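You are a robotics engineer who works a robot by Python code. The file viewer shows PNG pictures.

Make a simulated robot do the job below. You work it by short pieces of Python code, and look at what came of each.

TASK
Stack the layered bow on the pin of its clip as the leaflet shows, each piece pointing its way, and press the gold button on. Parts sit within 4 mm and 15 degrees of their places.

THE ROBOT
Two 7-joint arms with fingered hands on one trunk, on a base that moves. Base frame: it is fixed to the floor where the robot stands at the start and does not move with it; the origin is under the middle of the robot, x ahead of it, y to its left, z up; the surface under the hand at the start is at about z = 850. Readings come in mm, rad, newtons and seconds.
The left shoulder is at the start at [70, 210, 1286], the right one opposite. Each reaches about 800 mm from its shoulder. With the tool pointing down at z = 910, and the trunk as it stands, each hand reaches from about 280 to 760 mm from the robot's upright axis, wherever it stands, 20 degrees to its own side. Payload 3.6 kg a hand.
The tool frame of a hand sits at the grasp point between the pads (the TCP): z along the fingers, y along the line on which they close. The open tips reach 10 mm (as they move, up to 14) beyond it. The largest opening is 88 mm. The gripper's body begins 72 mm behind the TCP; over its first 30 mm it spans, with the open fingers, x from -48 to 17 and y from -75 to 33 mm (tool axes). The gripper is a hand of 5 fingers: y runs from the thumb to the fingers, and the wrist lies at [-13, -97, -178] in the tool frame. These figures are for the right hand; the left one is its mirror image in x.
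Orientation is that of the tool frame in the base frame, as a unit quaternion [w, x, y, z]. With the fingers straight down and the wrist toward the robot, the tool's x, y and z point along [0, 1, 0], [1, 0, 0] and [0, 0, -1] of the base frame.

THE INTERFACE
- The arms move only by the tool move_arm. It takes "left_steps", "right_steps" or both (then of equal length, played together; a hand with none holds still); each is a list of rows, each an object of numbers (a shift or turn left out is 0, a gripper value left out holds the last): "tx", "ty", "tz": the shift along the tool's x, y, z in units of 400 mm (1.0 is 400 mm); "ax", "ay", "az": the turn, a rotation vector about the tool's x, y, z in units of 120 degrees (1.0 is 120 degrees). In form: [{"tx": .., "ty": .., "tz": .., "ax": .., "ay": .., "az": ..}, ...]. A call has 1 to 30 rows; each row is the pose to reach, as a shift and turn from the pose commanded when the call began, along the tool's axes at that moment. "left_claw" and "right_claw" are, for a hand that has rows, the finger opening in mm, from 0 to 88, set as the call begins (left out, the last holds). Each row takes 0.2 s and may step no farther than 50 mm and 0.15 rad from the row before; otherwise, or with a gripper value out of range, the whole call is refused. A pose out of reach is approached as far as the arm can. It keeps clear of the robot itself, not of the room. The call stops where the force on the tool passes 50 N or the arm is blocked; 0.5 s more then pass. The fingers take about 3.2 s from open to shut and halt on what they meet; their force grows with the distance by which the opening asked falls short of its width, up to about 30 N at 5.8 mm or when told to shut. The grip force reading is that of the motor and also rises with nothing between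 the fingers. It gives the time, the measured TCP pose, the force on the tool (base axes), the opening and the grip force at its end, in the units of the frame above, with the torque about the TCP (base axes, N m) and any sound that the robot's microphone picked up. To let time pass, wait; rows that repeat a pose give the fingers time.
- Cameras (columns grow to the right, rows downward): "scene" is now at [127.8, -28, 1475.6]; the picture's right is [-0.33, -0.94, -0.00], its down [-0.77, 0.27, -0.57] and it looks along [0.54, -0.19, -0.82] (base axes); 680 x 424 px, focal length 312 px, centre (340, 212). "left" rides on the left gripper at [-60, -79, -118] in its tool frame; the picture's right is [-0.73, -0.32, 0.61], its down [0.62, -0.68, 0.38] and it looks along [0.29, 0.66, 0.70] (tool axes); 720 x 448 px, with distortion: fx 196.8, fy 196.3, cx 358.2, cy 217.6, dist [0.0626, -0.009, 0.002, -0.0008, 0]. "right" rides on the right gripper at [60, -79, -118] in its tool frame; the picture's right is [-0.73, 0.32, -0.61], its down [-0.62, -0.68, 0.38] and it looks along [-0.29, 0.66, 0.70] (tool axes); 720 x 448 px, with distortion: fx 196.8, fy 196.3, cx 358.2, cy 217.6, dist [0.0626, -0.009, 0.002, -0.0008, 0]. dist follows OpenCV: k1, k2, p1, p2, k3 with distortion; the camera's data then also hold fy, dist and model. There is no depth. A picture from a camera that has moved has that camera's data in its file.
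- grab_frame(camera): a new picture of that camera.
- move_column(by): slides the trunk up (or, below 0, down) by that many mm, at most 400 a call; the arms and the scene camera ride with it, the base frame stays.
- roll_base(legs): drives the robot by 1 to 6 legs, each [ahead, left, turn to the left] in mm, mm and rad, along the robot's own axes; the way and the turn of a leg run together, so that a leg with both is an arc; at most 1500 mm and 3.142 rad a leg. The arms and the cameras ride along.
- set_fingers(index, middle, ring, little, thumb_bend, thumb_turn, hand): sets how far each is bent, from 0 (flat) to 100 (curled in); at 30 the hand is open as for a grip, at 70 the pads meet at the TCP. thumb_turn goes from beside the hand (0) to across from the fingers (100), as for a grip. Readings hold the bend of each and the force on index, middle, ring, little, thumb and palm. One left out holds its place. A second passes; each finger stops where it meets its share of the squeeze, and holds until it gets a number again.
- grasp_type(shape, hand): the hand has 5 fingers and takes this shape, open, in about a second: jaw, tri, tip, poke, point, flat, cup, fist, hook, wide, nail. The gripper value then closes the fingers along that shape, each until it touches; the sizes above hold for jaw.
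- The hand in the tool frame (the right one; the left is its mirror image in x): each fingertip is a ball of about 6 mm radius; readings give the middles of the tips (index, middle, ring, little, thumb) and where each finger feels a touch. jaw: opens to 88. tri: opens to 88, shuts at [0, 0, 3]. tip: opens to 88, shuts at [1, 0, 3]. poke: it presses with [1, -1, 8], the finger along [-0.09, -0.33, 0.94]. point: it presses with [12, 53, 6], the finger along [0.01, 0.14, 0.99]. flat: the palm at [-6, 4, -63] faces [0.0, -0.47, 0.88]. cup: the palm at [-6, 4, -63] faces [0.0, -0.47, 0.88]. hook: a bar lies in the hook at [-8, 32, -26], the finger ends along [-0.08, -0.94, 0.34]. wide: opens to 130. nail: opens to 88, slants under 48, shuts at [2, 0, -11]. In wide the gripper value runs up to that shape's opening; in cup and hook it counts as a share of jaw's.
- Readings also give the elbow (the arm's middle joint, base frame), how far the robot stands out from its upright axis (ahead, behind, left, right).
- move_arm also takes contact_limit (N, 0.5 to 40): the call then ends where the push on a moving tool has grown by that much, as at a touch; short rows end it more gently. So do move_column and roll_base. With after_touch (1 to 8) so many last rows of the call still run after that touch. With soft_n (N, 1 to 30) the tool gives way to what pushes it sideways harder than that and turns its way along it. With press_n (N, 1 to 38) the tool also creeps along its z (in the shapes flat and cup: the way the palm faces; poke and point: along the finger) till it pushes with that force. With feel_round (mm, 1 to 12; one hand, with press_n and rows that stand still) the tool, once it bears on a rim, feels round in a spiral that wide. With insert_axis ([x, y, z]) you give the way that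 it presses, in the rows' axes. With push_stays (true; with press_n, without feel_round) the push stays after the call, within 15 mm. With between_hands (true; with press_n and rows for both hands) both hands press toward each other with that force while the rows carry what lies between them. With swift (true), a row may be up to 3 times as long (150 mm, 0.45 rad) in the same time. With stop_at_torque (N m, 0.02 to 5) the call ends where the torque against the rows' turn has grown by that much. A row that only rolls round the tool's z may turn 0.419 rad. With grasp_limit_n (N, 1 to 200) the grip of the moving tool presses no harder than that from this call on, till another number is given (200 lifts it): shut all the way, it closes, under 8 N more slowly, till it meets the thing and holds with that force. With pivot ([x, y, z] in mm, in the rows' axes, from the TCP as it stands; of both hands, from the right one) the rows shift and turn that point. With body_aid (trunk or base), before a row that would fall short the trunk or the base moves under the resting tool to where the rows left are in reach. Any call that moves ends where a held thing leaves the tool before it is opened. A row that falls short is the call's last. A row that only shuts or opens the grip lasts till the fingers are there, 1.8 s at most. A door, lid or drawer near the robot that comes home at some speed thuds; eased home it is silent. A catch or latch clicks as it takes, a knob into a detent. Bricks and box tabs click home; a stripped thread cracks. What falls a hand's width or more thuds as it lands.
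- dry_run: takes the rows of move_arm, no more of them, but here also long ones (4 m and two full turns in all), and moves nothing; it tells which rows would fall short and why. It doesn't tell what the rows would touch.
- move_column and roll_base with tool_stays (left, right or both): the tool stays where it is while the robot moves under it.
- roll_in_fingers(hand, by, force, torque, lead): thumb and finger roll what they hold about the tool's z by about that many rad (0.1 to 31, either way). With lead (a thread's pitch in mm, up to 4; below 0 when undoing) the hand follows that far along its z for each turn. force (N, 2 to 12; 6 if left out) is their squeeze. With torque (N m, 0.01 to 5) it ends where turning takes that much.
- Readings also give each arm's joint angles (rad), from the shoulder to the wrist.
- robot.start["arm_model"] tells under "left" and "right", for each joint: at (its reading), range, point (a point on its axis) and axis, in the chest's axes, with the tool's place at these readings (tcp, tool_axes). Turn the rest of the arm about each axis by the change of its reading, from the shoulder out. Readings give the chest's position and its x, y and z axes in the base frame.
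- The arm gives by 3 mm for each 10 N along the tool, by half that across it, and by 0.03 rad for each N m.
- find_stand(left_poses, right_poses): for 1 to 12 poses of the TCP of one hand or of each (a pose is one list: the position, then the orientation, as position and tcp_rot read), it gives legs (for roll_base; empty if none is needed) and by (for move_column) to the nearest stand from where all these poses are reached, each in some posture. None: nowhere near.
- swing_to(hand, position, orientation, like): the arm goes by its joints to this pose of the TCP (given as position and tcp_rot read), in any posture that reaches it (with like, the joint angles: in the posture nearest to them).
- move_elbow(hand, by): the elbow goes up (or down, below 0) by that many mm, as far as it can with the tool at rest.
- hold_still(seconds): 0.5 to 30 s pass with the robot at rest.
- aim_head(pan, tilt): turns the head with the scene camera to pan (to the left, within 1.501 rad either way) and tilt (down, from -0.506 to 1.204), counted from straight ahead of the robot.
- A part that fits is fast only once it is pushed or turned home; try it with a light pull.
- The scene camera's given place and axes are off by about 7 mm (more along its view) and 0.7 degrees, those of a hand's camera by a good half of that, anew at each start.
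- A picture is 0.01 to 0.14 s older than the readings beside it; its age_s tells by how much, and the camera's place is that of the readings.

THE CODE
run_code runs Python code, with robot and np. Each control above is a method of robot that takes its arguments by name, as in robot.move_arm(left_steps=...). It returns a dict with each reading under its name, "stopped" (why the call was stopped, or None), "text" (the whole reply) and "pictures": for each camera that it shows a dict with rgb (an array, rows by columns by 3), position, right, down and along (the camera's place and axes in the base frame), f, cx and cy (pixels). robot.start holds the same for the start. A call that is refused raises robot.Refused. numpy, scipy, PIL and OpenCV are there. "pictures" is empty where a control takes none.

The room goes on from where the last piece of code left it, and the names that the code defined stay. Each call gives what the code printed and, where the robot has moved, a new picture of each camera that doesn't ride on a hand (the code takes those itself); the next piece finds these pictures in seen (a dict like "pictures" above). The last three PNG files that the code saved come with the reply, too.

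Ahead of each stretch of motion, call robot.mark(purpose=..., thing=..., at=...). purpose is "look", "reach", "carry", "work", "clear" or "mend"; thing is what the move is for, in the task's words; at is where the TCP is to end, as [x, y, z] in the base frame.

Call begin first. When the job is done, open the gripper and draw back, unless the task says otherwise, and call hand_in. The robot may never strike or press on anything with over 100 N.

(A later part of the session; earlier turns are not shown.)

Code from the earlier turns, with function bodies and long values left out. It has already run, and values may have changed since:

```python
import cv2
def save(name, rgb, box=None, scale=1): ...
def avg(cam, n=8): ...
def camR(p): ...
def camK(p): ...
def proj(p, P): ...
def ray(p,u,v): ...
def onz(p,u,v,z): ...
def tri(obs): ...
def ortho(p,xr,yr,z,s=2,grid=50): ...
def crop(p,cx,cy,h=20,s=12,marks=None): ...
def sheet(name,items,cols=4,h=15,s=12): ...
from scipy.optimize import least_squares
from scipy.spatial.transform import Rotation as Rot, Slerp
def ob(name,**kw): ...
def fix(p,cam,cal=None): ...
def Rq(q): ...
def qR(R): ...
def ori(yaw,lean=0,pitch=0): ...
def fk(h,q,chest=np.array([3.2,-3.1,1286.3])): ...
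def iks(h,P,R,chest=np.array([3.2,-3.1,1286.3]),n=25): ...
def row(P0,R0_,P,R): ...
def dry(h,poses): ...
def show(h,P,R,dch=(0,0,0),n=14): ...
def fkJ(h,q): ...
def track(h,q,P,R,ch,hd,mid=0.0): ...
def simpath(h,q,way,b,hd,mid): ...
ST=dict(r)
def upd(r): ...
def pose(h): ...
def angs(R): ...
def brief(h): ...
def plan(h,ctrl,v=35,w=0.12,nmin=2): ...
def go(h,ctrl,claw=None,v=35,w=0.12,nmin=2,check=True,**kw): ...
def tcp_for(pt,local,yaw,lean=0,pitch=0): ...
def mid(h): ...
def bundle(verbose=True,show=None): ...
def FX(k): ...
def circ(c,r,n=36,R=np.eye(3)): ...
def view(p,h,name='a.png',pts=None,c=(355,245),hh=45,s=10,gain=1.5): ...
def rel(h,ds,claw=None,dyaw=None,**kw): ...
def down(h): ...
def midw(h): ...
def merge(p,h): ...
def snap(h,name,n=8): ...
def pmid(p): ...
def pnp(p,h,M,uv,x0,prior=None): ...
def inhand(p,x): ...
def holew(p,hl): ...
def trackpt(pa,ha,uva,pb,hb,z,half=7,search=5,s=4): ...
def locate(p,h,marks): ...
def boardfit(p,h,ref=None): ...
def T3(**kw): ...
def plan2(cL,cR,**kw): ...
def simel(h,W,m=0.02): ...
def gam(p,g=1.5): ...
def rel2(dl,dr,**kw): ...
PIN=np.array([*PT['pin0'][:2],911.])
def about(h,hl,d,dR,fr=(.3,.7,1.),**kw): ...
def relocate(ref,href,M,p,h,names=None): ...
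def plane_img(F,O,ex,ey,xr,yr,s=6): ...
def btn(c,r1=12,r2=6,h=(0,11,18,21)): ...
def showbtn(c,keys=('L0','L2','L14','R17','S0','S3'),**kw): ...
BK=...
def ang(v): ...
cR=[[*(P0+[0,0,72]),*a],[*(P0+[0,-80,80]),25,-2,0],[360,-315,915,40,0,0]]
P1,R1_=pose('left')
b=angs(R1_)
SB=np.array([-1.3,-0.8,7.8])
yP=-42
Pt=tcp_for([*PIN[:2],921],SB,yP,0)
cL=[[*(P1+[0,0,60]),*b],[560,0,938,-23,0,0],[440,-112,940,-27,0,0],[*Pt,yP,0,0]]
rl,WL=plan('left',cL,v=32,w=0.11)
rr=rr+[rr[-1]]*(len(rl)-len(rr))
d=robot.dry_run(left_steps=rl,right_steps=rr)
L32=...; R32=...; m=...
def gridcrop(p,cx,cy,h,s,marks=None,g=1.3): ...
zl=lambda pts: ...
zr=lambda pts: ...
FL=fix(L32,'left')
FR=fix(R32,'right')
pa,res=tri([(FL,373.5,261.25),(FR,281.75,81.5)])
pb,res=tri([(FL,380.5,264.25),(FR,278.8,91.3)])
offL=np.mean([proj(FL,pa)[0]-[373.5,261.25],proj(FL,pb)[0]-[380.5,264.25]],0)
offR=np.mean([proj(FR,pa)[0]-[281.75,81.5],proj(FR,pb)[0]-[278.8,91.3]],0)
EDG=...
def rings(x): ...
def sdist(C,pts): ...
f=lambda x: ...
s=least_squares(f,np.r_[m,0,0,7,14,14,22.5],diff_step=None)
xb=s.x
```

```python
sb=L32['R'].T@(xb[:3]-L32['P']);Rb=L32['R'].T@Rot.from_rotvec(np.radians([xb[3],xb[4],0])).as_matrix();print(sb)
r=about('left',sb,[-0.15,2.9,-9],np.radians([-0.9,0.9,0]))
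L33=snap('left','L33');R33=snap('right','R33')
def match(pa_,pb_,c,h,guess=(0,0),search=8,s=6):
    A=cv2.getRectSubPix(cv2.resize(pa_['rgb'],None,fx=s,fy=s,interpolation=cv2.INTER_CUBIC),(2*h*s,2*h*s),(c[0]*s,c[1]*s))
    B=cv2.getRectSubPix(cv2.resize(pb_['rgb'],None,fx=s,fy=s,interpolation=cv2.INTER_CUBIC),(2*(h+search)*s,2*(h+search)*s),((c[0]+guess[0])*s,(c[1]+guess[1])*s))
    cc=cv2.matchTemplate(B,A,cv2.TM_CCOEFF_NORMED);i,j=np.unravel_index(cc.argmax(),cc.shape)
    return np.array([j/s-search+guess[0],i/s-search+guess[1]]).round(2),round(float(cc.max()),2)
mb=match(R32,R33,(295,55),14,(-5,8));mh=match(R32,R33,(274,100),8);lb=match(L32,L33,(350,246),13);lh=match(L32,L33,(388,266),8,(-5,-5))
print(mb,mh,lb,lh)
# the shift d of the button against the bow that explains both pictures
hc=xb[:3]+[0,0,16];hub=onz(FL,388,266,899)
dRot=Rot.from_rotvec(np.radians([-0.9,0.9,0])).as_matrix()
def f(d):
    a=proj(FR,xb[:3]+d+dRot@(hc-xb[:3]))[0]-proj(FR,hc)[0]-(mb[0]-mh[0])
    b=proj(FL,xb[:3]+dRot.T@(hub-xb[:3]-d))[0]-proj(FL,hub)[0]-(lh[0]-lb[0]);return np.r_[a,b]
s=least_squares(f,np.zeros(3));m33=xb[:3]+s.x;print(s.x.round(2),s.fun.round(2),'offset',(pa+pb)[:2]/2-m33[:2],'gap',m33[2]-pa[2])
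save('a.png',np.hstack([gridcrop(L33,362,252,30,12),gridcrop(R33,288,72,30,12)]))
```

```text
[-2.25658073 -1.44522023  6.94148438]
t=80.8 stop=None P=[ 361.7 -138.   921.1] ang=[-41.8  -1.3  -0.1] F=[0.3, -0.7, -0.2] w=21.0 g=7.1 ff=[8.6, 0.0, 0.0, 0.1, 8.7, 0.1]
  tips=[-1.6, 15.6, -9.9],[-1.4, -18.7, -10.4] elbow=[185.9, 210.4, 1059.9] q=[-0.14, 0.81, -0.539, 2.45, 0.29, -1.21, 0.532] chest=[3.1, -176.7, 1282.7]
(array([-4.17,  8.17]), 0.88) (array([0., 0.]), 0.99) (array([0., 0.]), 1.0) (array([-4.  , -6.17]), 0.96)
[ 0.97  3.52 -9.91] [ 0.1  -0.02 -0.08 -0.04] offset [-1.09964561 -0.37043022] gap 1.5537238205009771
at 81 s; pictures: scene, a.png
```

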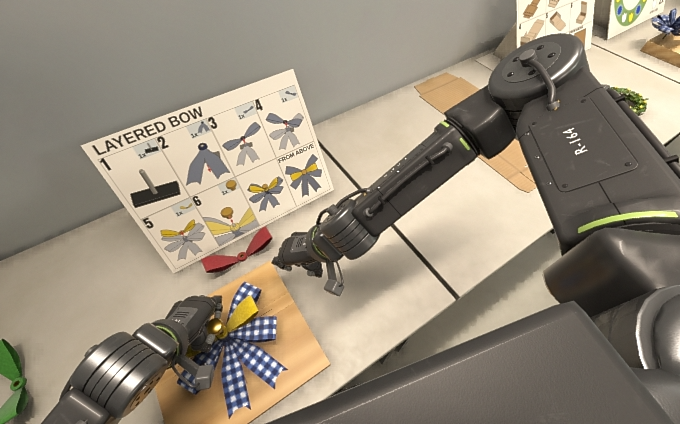

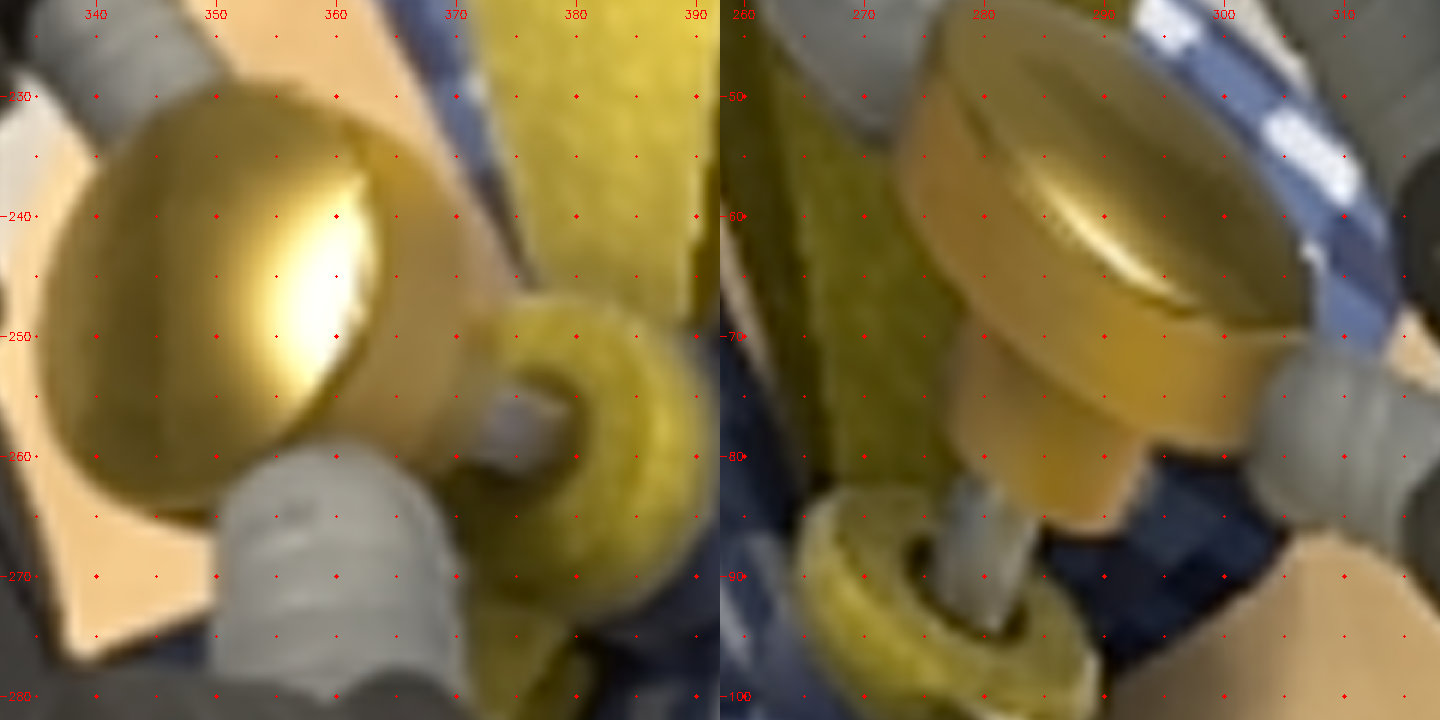

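```python
dx,dy=-1.1,-0.4
robot.mark(purpose='work',thing='gold button',at=(pose('left')[0]+[dx,dy,-12.5]).round().tolist())
r=rel('left',[[dx,dy,-z] for z in (0,1,2,3,4,5.5,7,8.5,10,11.5,12.5)],contact_limit=3.0)
L34=snap('left','L34');R34=snap('right','R34')
def btnstate(Lp,Rp,g=(-8,16)):
    mb=match(R32,Rp,(295,55),13,g,10);mh=match(R32,Rp,(270,102),7);lb=match(L32,Lp,(350,246),13)
    print('R button',mb,'R hub',mh,'L button',lb)
    f=lambda d:np.r_[proj(FR,hc+[d[0],3.15,d[1]])[0]-proj(FR,hc)[0]-(mb[0]-mh[0])]
    s=least_squares(f,np.zeros(2));print('dx',s.x[0].round(1),'mouth over yellow hub',(xb[2]+s.x[1]-pb[2]).round(1))
    save('a.png',np.hstack([gridcrop(Lp,358,250,30,12),gridcrop(Rp,284,78,30,12)]))
btnstate(L34,R34)
```

```text
t=83.3 stop=None P=[ 360.1 -137.9  907.9] ang=[-41.8  -1.3  -0.1] F=[0.6, 0.0, 2.8] w=21.1 g=7.8 ff=[9.8, 0.0, 0.1, 0.0, 9.0, 0.1]
  tips=[-1.6, 15.6, -9.9],[-1.4, -18.7, -10.4] elbow=[179.4, 209.2, 1059.0] q=[-0.162, 0.803, -0.55, 2.424, 0.262, -1.173, 0.531] chest=[3.0, -176.8, 1282.7]
  >> ["left joints allow a turn about the tool's z of: [4.712, -0.349]"]
R button (array([-11.67,  19.67]), 0.78) R hub (array([-0.67, -0.33]), 0.97) L button (array([-0.33, -0.33]), 0.99)
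dx -1.1 mouth over yellow hub 0.4
at 83 s; pictures: scene, a.png
```

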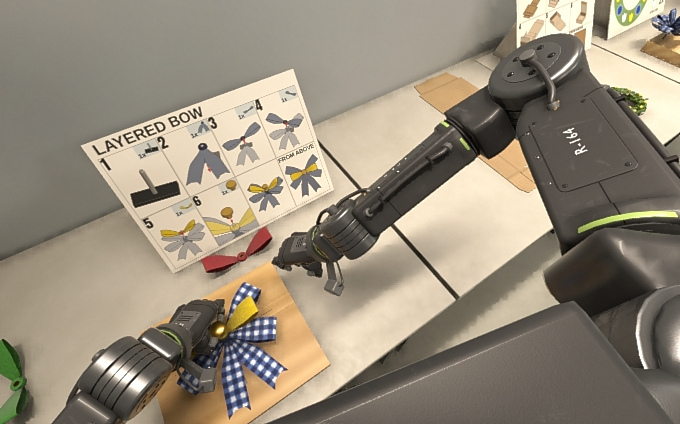

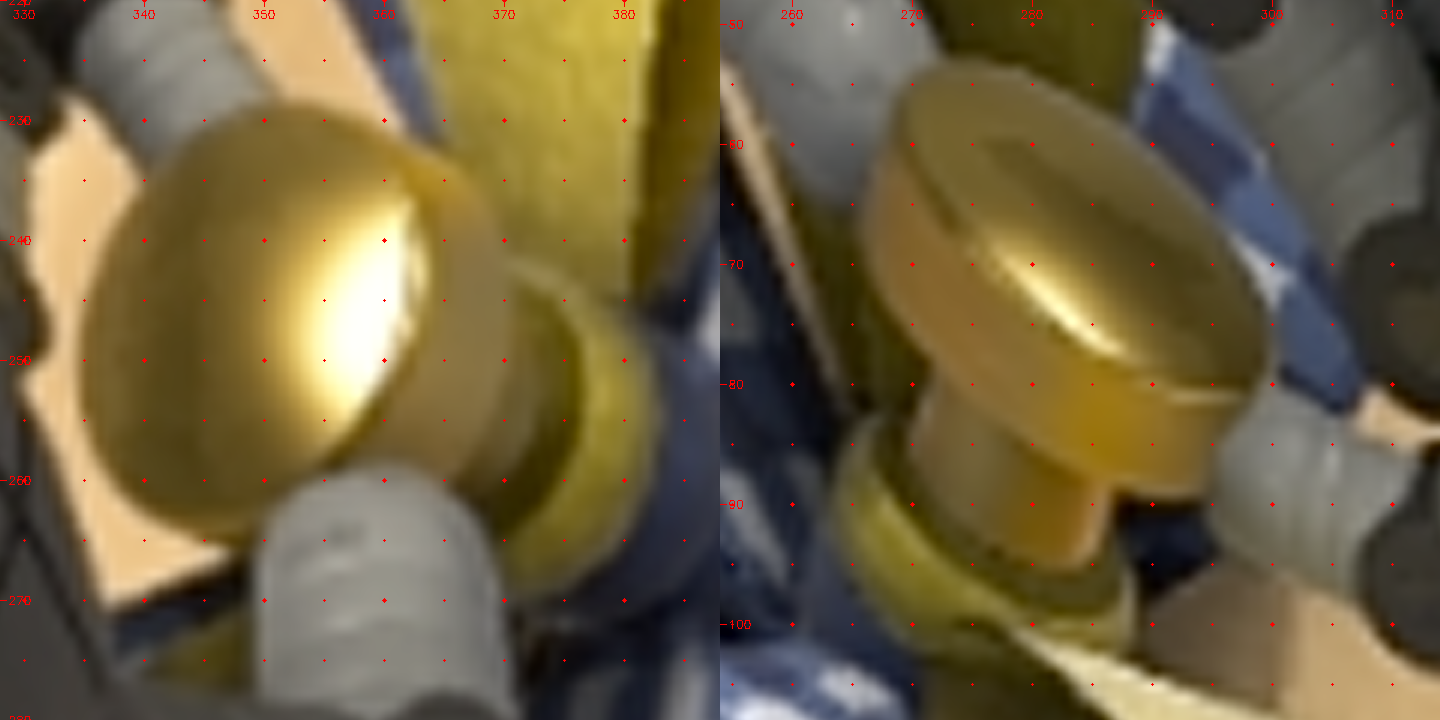

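```python
robot.mark(purpose='work',thing='gold button',at=(pose('left')[0]+[0,0,-2]).round().tolist())
r=rel('left',[[0,0,0]]*8,claw=0,press_n=14,grasp_limit_n=18,insert_axis=down('left'))
L35=snap('left','L35');R35=snap('right','R35');btnstate(L35,R35,(-11,20))
print(match(R34,R35,(283,75),13),match(R34,R35,(270,102),7),match(R34,R35,(288,190),10))
```

```text
t=85.1 stop=None P=[ 358.7 -138.1  904.6] ang=[-41.8  -1.3  -0.4] F=[1.1, 1.2, 13.2] w=21.1 g=18.2 ff=[22.4, 0.1, 0.1, 0.0, 23.1, 0.1]
  tips=[-2.0, 15.5, -11.1],[0.1, -17.1, -12.7] elbow=[182.1, 208.2, 1057.0] q=[-0.168, 0.799, -0.553, 2.412, 0.251, -1.155, 0.527] chest=[2.3, -175.6, 1283.3]
  >> ["left joints allow a turn about the tool's z of: [4.712, -0.873]", 'heard: snap']
R button (array([-10.5 ,  22.33]), 0.79) R hub (array([-0.33, -0.17]), 0.96) L button (array([-3.17, -1.33]), 0.98)
dx 0.3 mouth over yellow hub -1.6
(array([0.83, 2.33]), 0.97) (array([0.5 , 0.33]), 0.98) (array([0.67, 0.67]), 0.97)
at 85 s; pictures: scene, a.png
```

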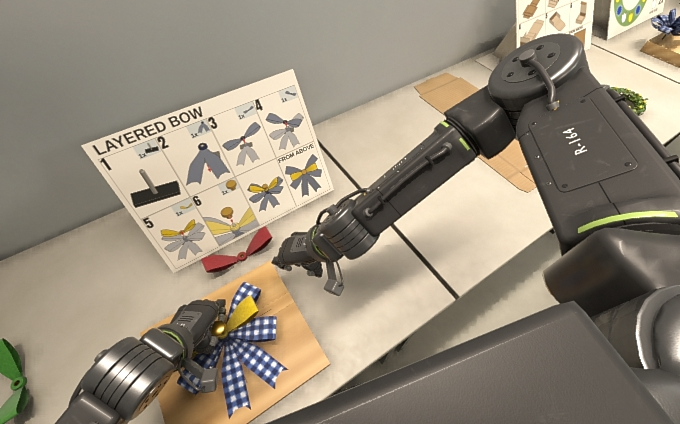

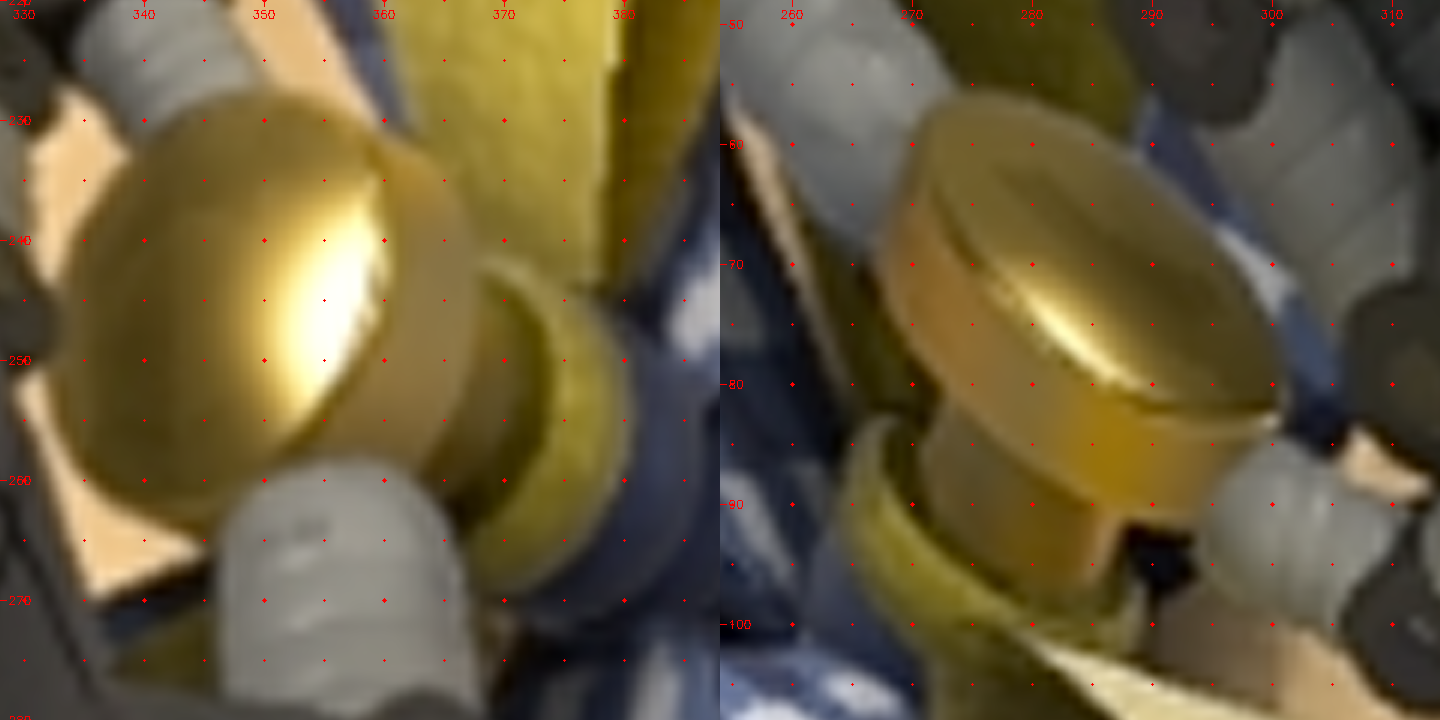

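```python
robot.mark(purpose='work',thing='gold button',at=(pose('left')[0]+[0,0,4]).round().tolist())
r=rel('left',[[0,0,2],[0,0,4],[0,0,6]])
L36=snap('left','L36');R36=snap('right','R36');print(L35['P'],L36['P'])
def lifted(Ra,Rb_): print('button',match(Ra,Rb_,(284,77),13),'yellow hub',match(Ra,Rb_,(270,102),7),'tails root',match(Ra,Rb_,(215,88),9),'loop1',match(Ra,Rb_,(320,155),10),'board',match(Ra,Rb_,(288,190),10))
lifted(R35,R36)
```

```text
t=86.0 stop=None P=[ 360.  -136.4  906.3] ang=[-41.8  -1.3  -0.1] F=[0.7, 0.3, 4.4] w=20.2 g=18.0 ff=[19.4, 0.0, 0.1, 0.0, 19.4, 0.0]
  tips=[-1.2, 16.5, -10.1],[-1.0, -18.3, -11.8] elbow=[180.9, 205.3, 1055.0] q=[-0.164, 0.801, -0.553, 2.419, 0.258, -1.168, 0.527] chest=[2.9, -176.5, 1284.0]
  >> ["left joints allow a turn about the tool's z of: [4.712, -0.349]"]
[ 359.29607075 -138.33222669  904.23373791] [ 359.37818091 -136.60193669  906.69675117]
button (array([-0.5, -0.5]), 0.99) yellow hub (array([-0.5 , -0.33]), 0.98) tails root (array([-0.5 , -0.33]), 1.0) loop1 (array([-0.33, -0.17]), 1.0) board (array([-0.17,  0.5 ]), 0.98)
at 86 s; pictures: scene
```

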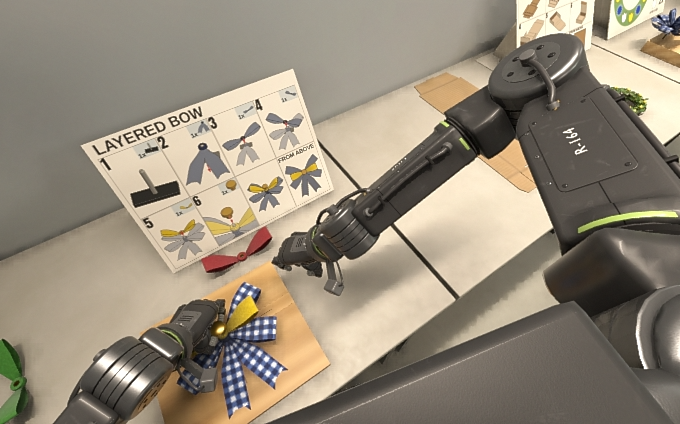

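```python
r=rel('left',[[0,0,2],[0,0,4],[0,0,5.5]])
L37=snap('left','L37');R37=snap('right','R37');print(L37['P'])
lifted(R36,R37)
save('a.png',np.hstack([gridcrop(R36,275,95,60,6),gridcrop(R37,275,95,60,6)]))
save('b.png',np.hstack([gridcrop(L36,380,255,60,6),gridcrop(L37,380,255,60,6)]))
```

```text
t=87.2 stop=None P=[ 360.1 -137.5  910.6] ang=[-41.8  -1.3  -0.1] F=[0.4, -1.2, 0.5] w=19.7 g=18.0 ff=[19.0, 0.0, 0.1, 0.0, 18.1, 0.0]
  tips=[-1.2, 16.5, -10.1],[-2.3, -17.7, -10.9] elbow=[181.9, 207.4, 1059.2] q=[-0.157, 0.805, -0.548, 2.433, 0.269, -1.183, 0.531] chest=[3.4, -176.7, 1284.1]
  >> ["left joints allow a turn about the tool's z of: [4.712, -0.349]"]
[ 360.10652087 -137.61173631  910.98881911]
button (array([ 0.83, -3.5 ]), 0.97) yellow hub (array([ 0.33, -2.67]), 0.98) tails root (array([ 0.17, -2.83]), 0.98) loop1 (array([ 1.17, -2.  ]), 0.99) board (array([0. , 0.5]), 0.98)
at 87 s; pictures: scene, a.png, b.png
```

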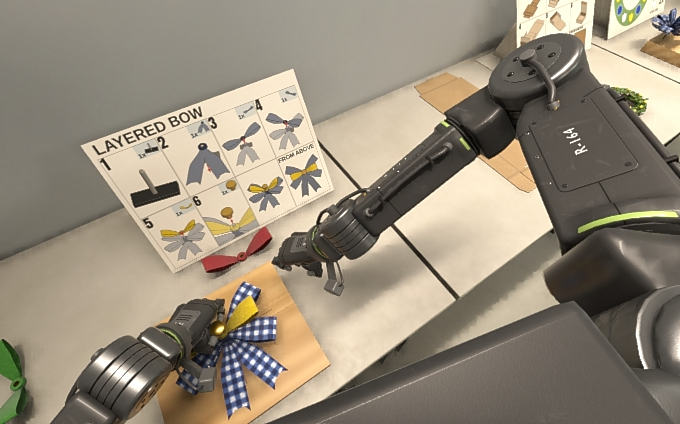

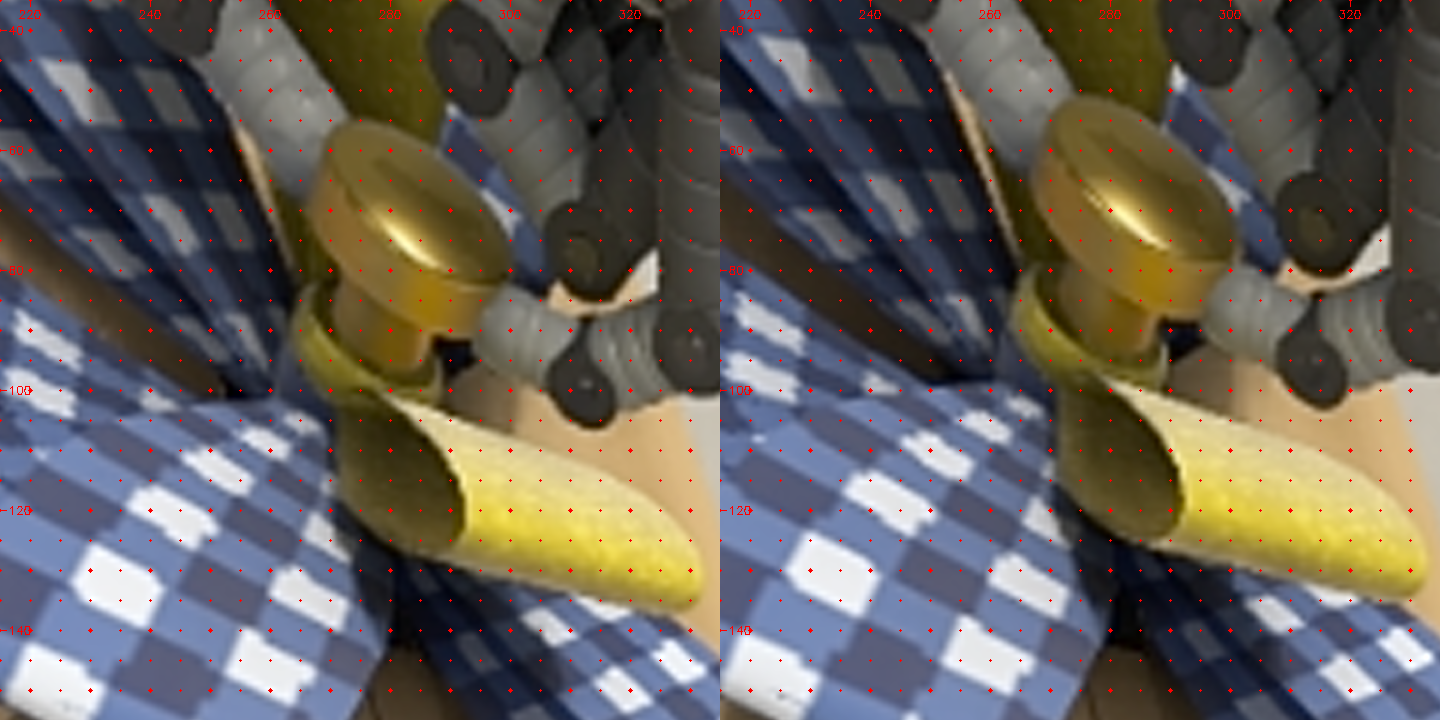

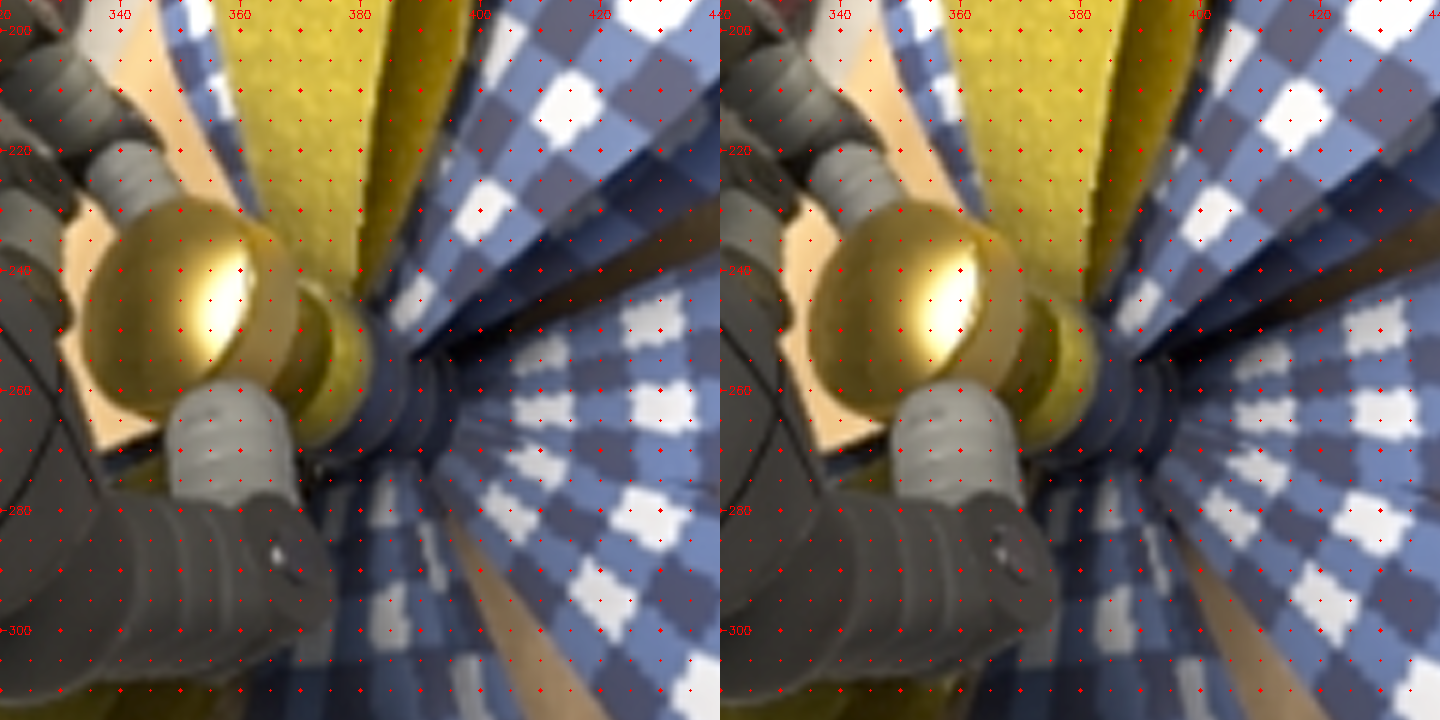

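```python
robot.mark(purpose='work',thing='gold button',at=(pose('left')[0]+[0,0,-3.5]).round().tolist())
r=rel('left',[[0,0,-2],[0,0,-3.7]])
robot.mark(purpose='clear',thing='gold button',at=pose('left')[0].round().tolist())
r=rel('left',[[0,0,0]],claw=42)
L38=snap('left','L38');R38=snap('right','R38')
lifted(R36,R38)
save('a.png',np.hstack([gridcrop(L38,365,250,40,9),gridcrop(R38,285,85,40,9)]))
P1,R1_=pose('left');b=angs(R1_);P0,R0_=pose('right');a=angs(R0_)
cL=[[*(P1+[2,0,50]),b[0],0,0],[*(P1+[50,25,68]),-35,0,0],[480,0,985,-20,0,0]]
cR=[[385,-390,1000,45,0,0]]
(rl,WL),(rr,WR)=plan2(cL,cR,v=26,w=0.1); d=robot.dry_run(left_steps=rl,right_steps=rr);print(len(rl),d['text'][:400]);simel('left',WL);print(WL[:,:4].round().tolist())
```

```text
t=87.9 stop=None P=[ 358.8 -137.4  908.1] ang=[-41.8  -1.3  -0.1] F=[0.8, -0.8, -0.4] w=19.8 g=17.9 ff=[19.3, 0.0, 0.0, 0.0, 18.4, 0.0]
  tips=[-1.2, 16.5, -10.1],[-2.3, -17.7, -10.9] elbow=[183.0, 208.4, 1058.7] q=[-0.162, 0.803, -0.55, 2.423, 0.264, -1.171, 0.529] chest=[3.3, -176.8, 1284.2]
  >> ["left joints allow a turn about the tool's z of: [4.712, -0.349]"]
t=89.6 stop=None P=[ 358.6 -137.2  908. ] ang=[-41.8  -1.4  -0. ] F=[0.4, 0.6, -0.7] w=43.1 g=0.1 ff=[0.1, 0.0, 0.0, 0.0, 0.0, 0.0]
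  tips=[-0.8, 26.9, -10.7],[-1.0, -26.9, -11.9] elbow=[183.0, 208.4, 1058.7] q=[-0.162, 0.803, -0.55, 2.423, 0.264, -1.171, 0.529] chest=[3.1, -176.6, 1284.2]
  >> ["left joints allow a turn about the tool's z of: [4.712, -0.349]"]
button (array([ 0.17, -0.17]), 0.95) yellow hub (array([0., 0.]), 1.0) tails root (array([ 0.17, -0.17]), 1.0) loop1 (array([-0.17,  0.  ]), 1.0) board (array([0.  , 0.33]), 1.0)
11 left hand would fall short: row 3 (row 3: joint 4 at its end (1 is at the shoulder); short by 6.0 mm and 0.0 rad; another posture of the arm reaches the last pose; with body_aid the robot looks for a place from which the rows are in reach)
left fingertips at the last pose, as now bent (base frame): [[505.0, -10.0, 996.0], [480.0, 7.0, 1025.0], [482.0, 21.0, 1032.0], [485.0, 31.0, 1039.0], [455.0, 
[(186, 207, 1058, 0), (194, 208, 1060, 0), (208, 202, 1060, 11), (216, 205, 1066, 8), (217, 219, 1079, 2), (217, 233, 1096, 0), (217, 246, 1112, 0), (216, 257, 1129, 0), (214, 267, 1145, 0), (213, 273, 1156, 0), (213, 276, 1162, 0)] [-0.25  1.18 -0.04  2.32  0.67 -1.11  0.74]
[[359.0, -137.0, 916.0, -42.0], [362.0, -136.0, 933.0, -42.0], [371.0, -132.0, 956.0, -40.0], [390.0, -121.0, 969.0, -38.0], [407.0, -104.0, 973.0, -35.0], [423.0, -84.0, 976.0, -32.0], [438.0, -63.0, 979.0, -29.0], [452.0, -42.0, 981.0, -26.0], [466.0, -21.0, 983.0, -23.0], [475.0, -7.0, 984.0, -21.0], [480.0, 0.0, 985.0, -20.0]]
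at 90 s; pictures: scene, a.png
```

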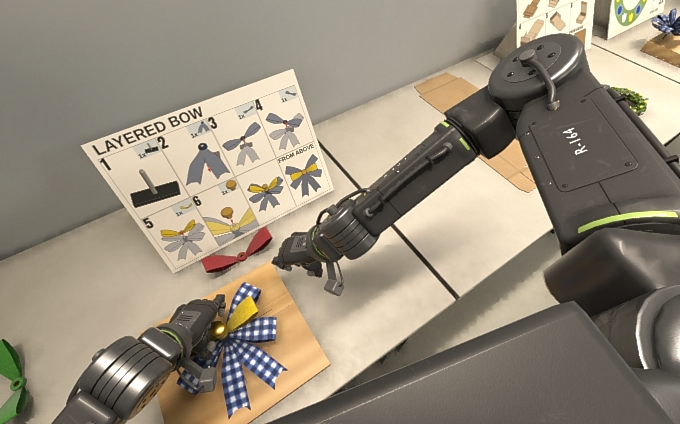

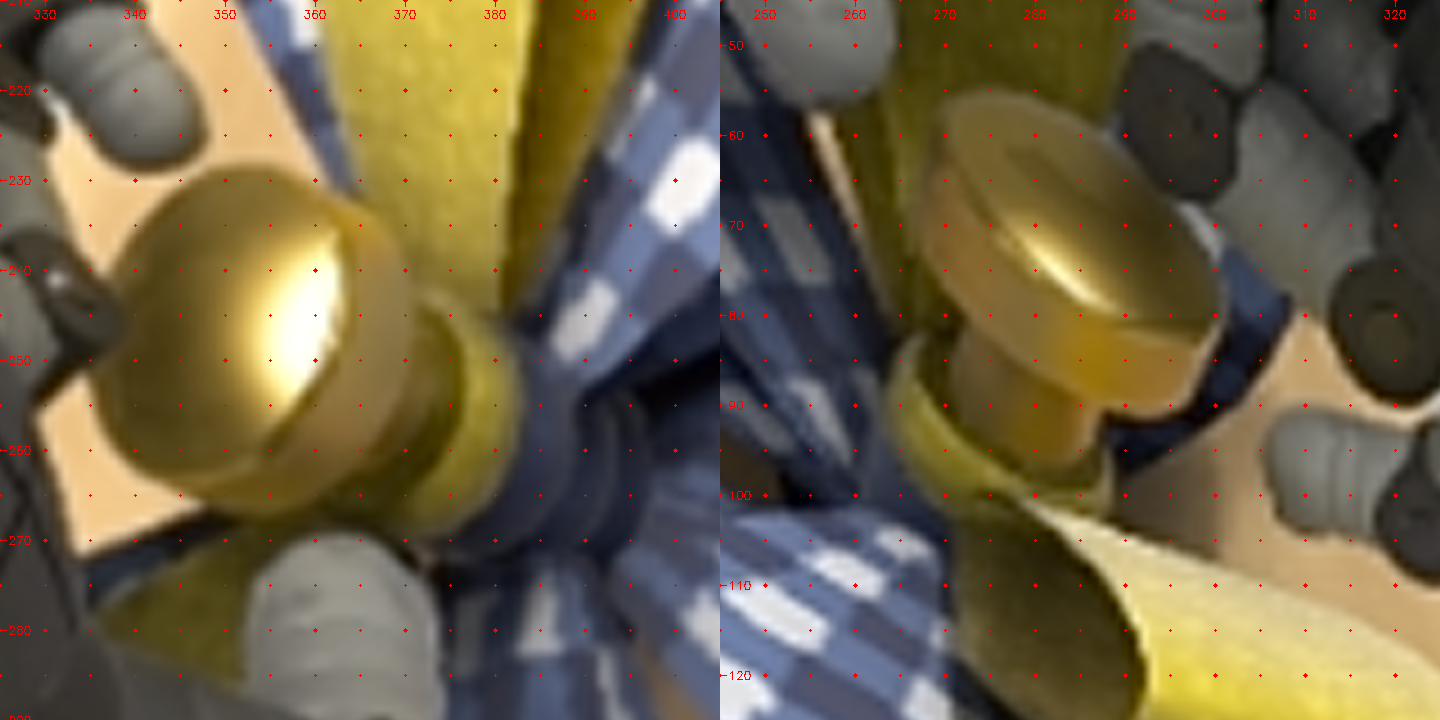

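```python
cL=[[*(P1+[1,0,31]),b[0],0,0],[440,-112,942,-27,0,0],[535,-5,938,-14,0,0]]
(rl,WL),(rr,WR)=plan2(cL,cR,v=26,w=0.1); d=robot.dry_run(left_steps=rl,right_steps=rr);print(len(rl),d['text'][:200]);print(WL[:,:4].round().tolist())
q=np.array(ST['left_joint angles']);ys=[]
for w_ in WL:
    q,e,err=track('left',q,w_[:3],ori(*w_[3:]),np.array(ST['chest position']),-17.3,.02);ys.append(e[1])
print(np.round(ys))
if 'every row is in reach' in d['text'] and max(ys)<228:
    robot.mark(purpose='clear',thing='layered bow',at=[535,-5,938])
    r=upd(robot.move_arm(left_steps=rl,right_steps=rr)); brief('left');brief('right')
    L39=snap('left','L39');R39=snap('right','R39');S39=snap('scene','S39',12)
    F=fix(S39,'scene')
    im=ortho(F,(200,480),(-290,10),890,4,0)
    save('a.png',im);save('b.png',R39['rgb'],None,2)
    save('c.png',gridcrop(S39,228,348,75,8,g=1))
```

```text
12 every row is in reach
left fingertips at the last pose, as now bent (base frame): [[561.0, -13.0, 949.0], [534.0, 2.0, 978.0], [535.0, 17.0, 985.0], [537.0, 26.0, 992.0], [509.0, 0.0, 950.0]]
right fi
[[360.0, -137.0, 916.0, -42.0], [367.0, -135.0, 930.0, -40.0], [388.0, -128.0, 939.0, -37.0], [411.0, -120.0, 941.0, -32.0], [431.0, -107.0, 941.0, -29.0], [450.0, -92.0, 941.0, -26.0], [468.0, -75.0, 940.0, -23.0], [485.0, -58.0, 940.0, -21.0], [502.0, -41.0, 939.0, -19.0], [519.0, -23.0, 939.0, -16.0], [530.0, -11.0, 938.0, -15.0], [535.0, -5.0, 938.0, -14.0]]
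[208. 206. 204. 202. 206. 212. 218. 224. 229. 234. 236. 238.]
at 90 s; pictures: scene
```

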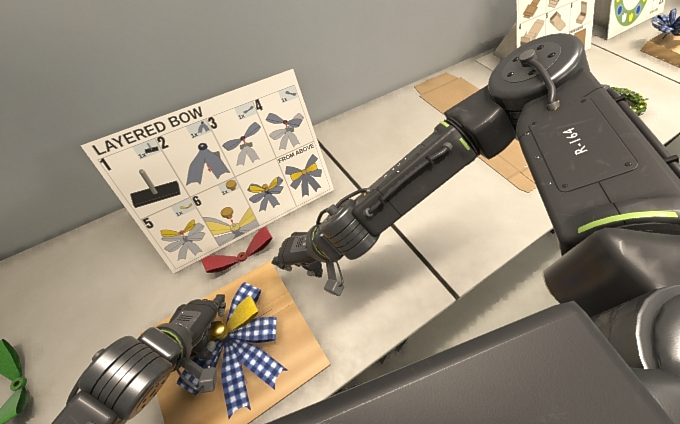

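```python
def elbowmax(W):
    q=np.array(ST['left_joint angles']);ys=[];es=[]
    for w_ in W:
        q,e,err=track('left',q,w_[:3],ori(*w_[3:]),np.array(ST['chest position']),-17.3,.02);ys.append(e[1]);es.append(err)
    return max(ys),max(es)
opts=[]
for ym,ye,ln,ze in [(-27,-14,0,938),(-40,-35,0,938),(-35,-25,10,938),(-27,-14,12,938),(-27,-5,10,930),(-42,-42,12,938),(-35,-25,18,930)]:
    c=[[*(P1+[1,0,31]),b[0],0,0],[440,-112,942,ym,ln/2,0],[535,5,ze,ye,ln,0]]
    y,e=elbowmax(plan('left',c,v=26,w=0.1)[1]);print(ym,ye,ln,ze,round(y),round(e,1));opts.append((max(y,212)+ln*.1+e,c))
sc,cL=min(opts,key=lambda o:o[0])
(rl,WL),(rr,WR)=plan2(cL,cR,v=26,w=0.1); d=robot.dry_run(left_steps=rl,right_steps=rr);print(cL[-1],d['text'][:60])
if 'every row is in reach' in d['text'] and sc<228:
    robot.mark(purpose='clear',thing='layered bow',at=cL[-1][:3])
    r=upd(robot.move_arm(left_steps=rl,right_steps=rr)); brief('left');brief('right')
    L39=snap('left','L39');R39=snap('right','R39');S39=snap('scene','S39',12)
    F=fix(S39,'scene')
    im=ortho(F,(200,480),(-290,10),890,4,0)
    save('a.png',im);save('b.png',R39['rgb'],None,2)
    save('c.png',gridcrop(S39,228,348,75,8,g=1))
```

```text
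-27 -14 0 938 244 0.0
-40 -35 0 938 262 0.0
-35 -25 10 938 246 0.0
-27 -14 12 938 231 0.0
-27 -5 10 930 217 0.0
-42 -42 12 938 261 0.0
-35 -25 18 930 235 0.0
[535, 5, 930, -5, 10, 0] every row is in reach
left fingertips at the last pose, as n
t=92.6 stop=None P=[535.6   3.7 931.8] ang=[-5. 10.  0.] F=[0.3, 1.1, -1.3] w=43.1 g=0.1 ff=[0.0, 0.0, 0.1, 0.0, 0.1, 0.1]
  tips=[-0.8, 26.9, -10.7],[-1.0, -26.9, -11.9] elbow=[239.7, 211.1, 1077.7] q=[0.072, 0.867, -0.325, 2.094, 0.279, -1.398, 0.761] chest=[3.6, -176.6, 1281.4]
t=92.6 stop=None P=[ 386.  -392.5 1000.6] ang=[45.1  0.  -0.1] F=[-0.4, 0.3, -1.1] w=29.4 g=0.0 ff=[0.0, 0.1, 0.0, 0.0, 0.0, 0.0]
  tips=[2.0, 21.7, -10.2],[1.5, -22.4, -12.0] elbow=[176.0, -646.1, 1355.6] q=[1.963, 0.724, -2.421, 2.126, 1.124, -0.314, 0.546] chest=[3.6, -176.6, 1281.4]
at 93 s; pictures: scene, a.png, b.png, c.png
```

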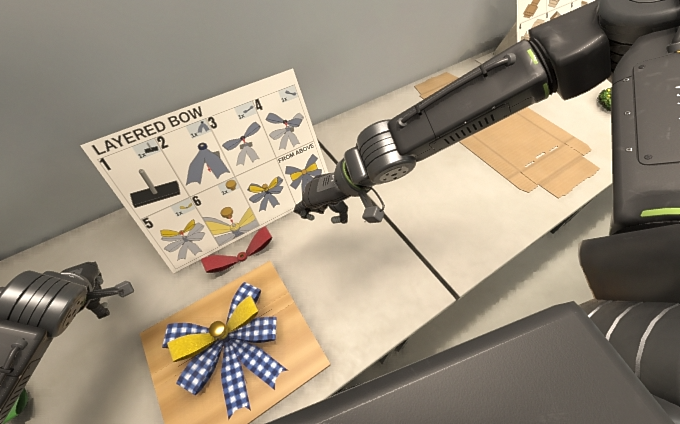

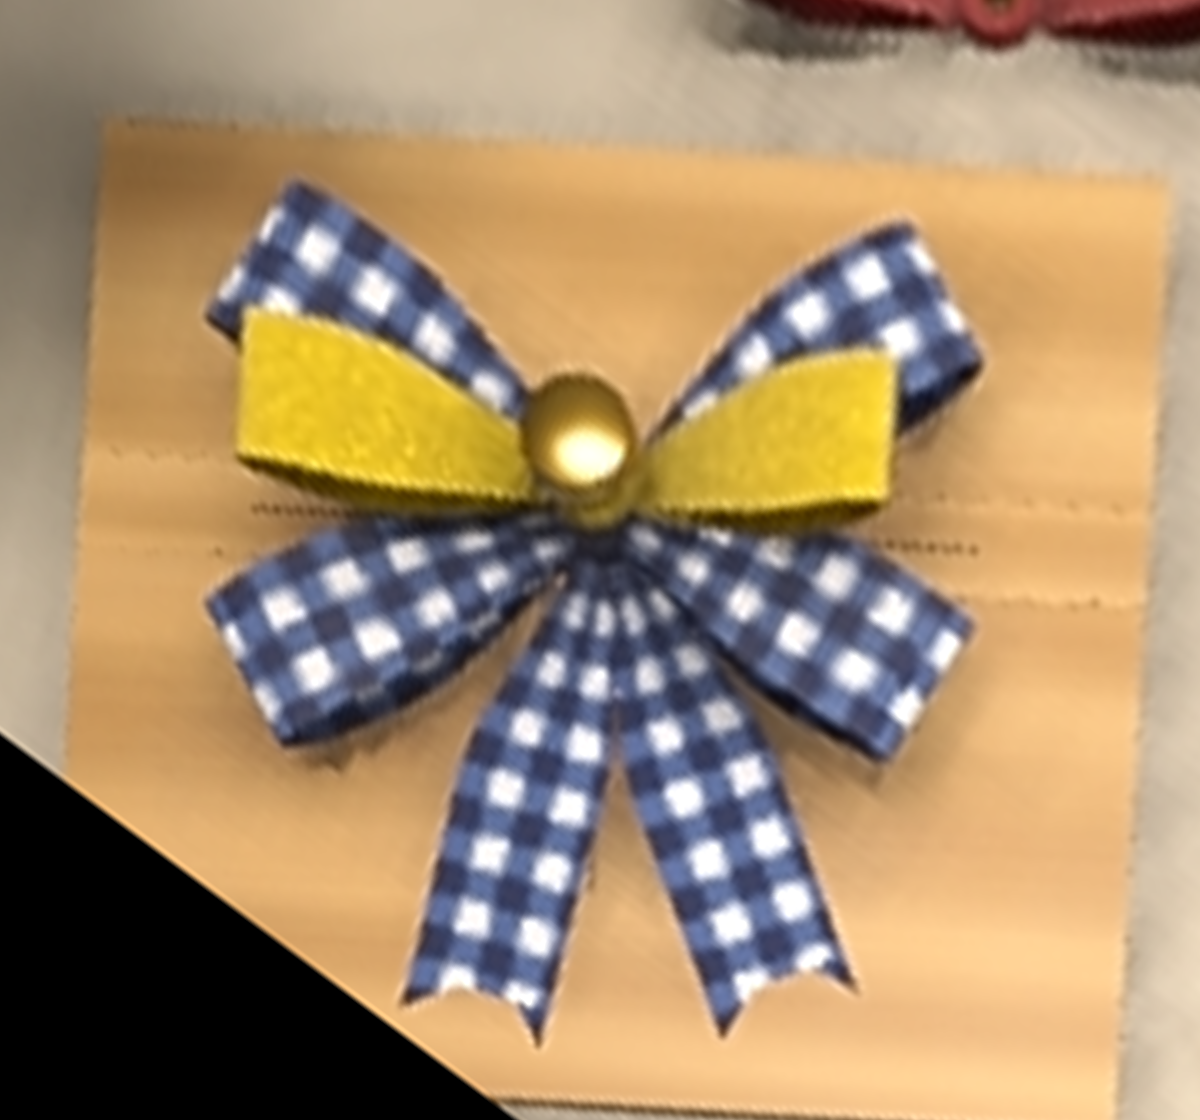

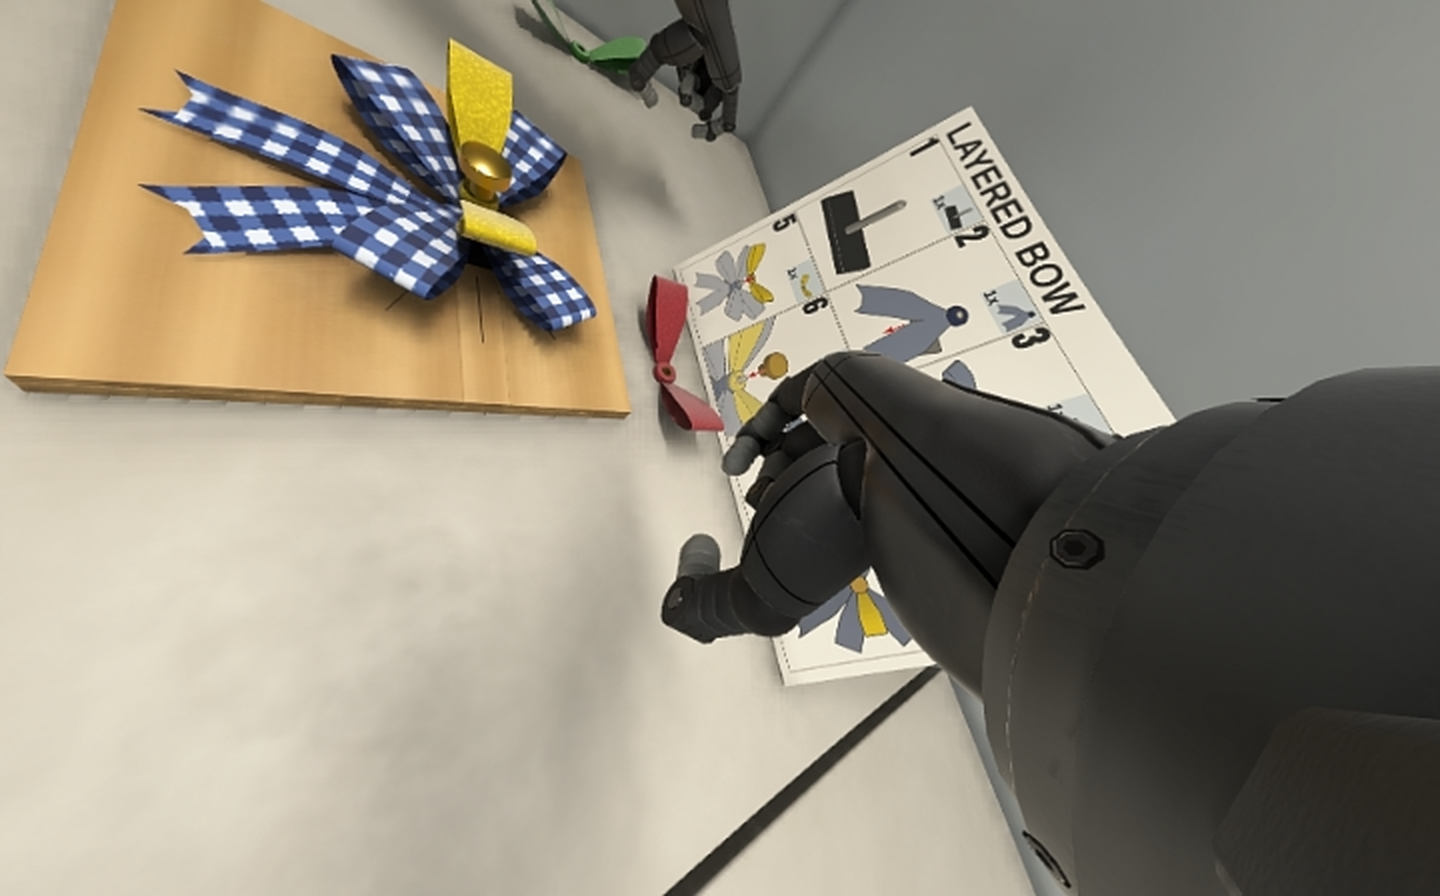

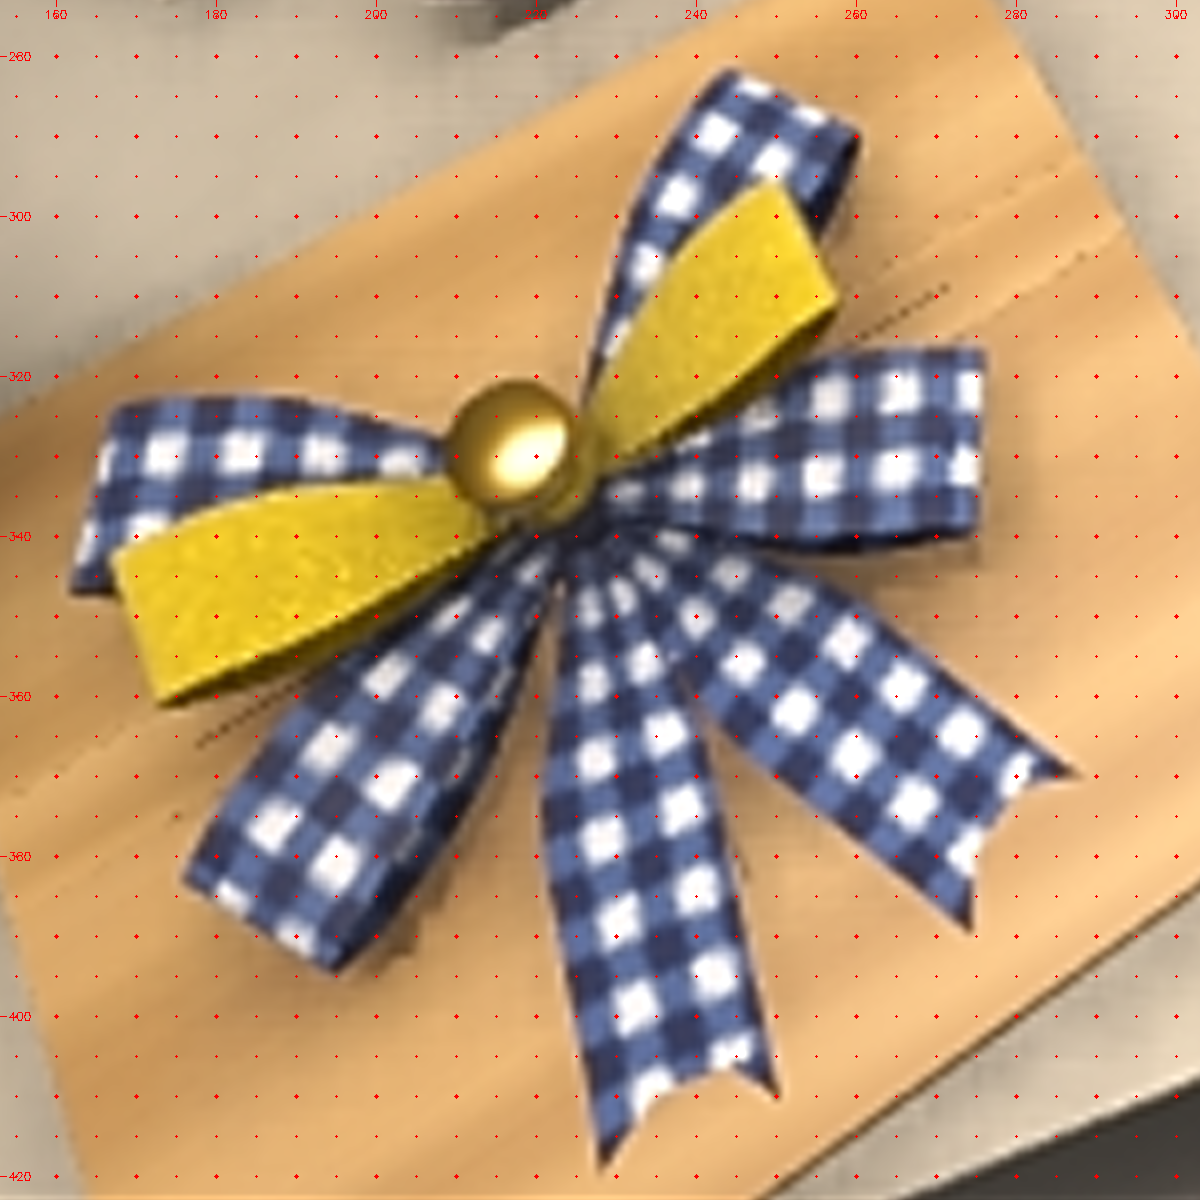

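Request:
hand_in()

```text
Handed in.
```

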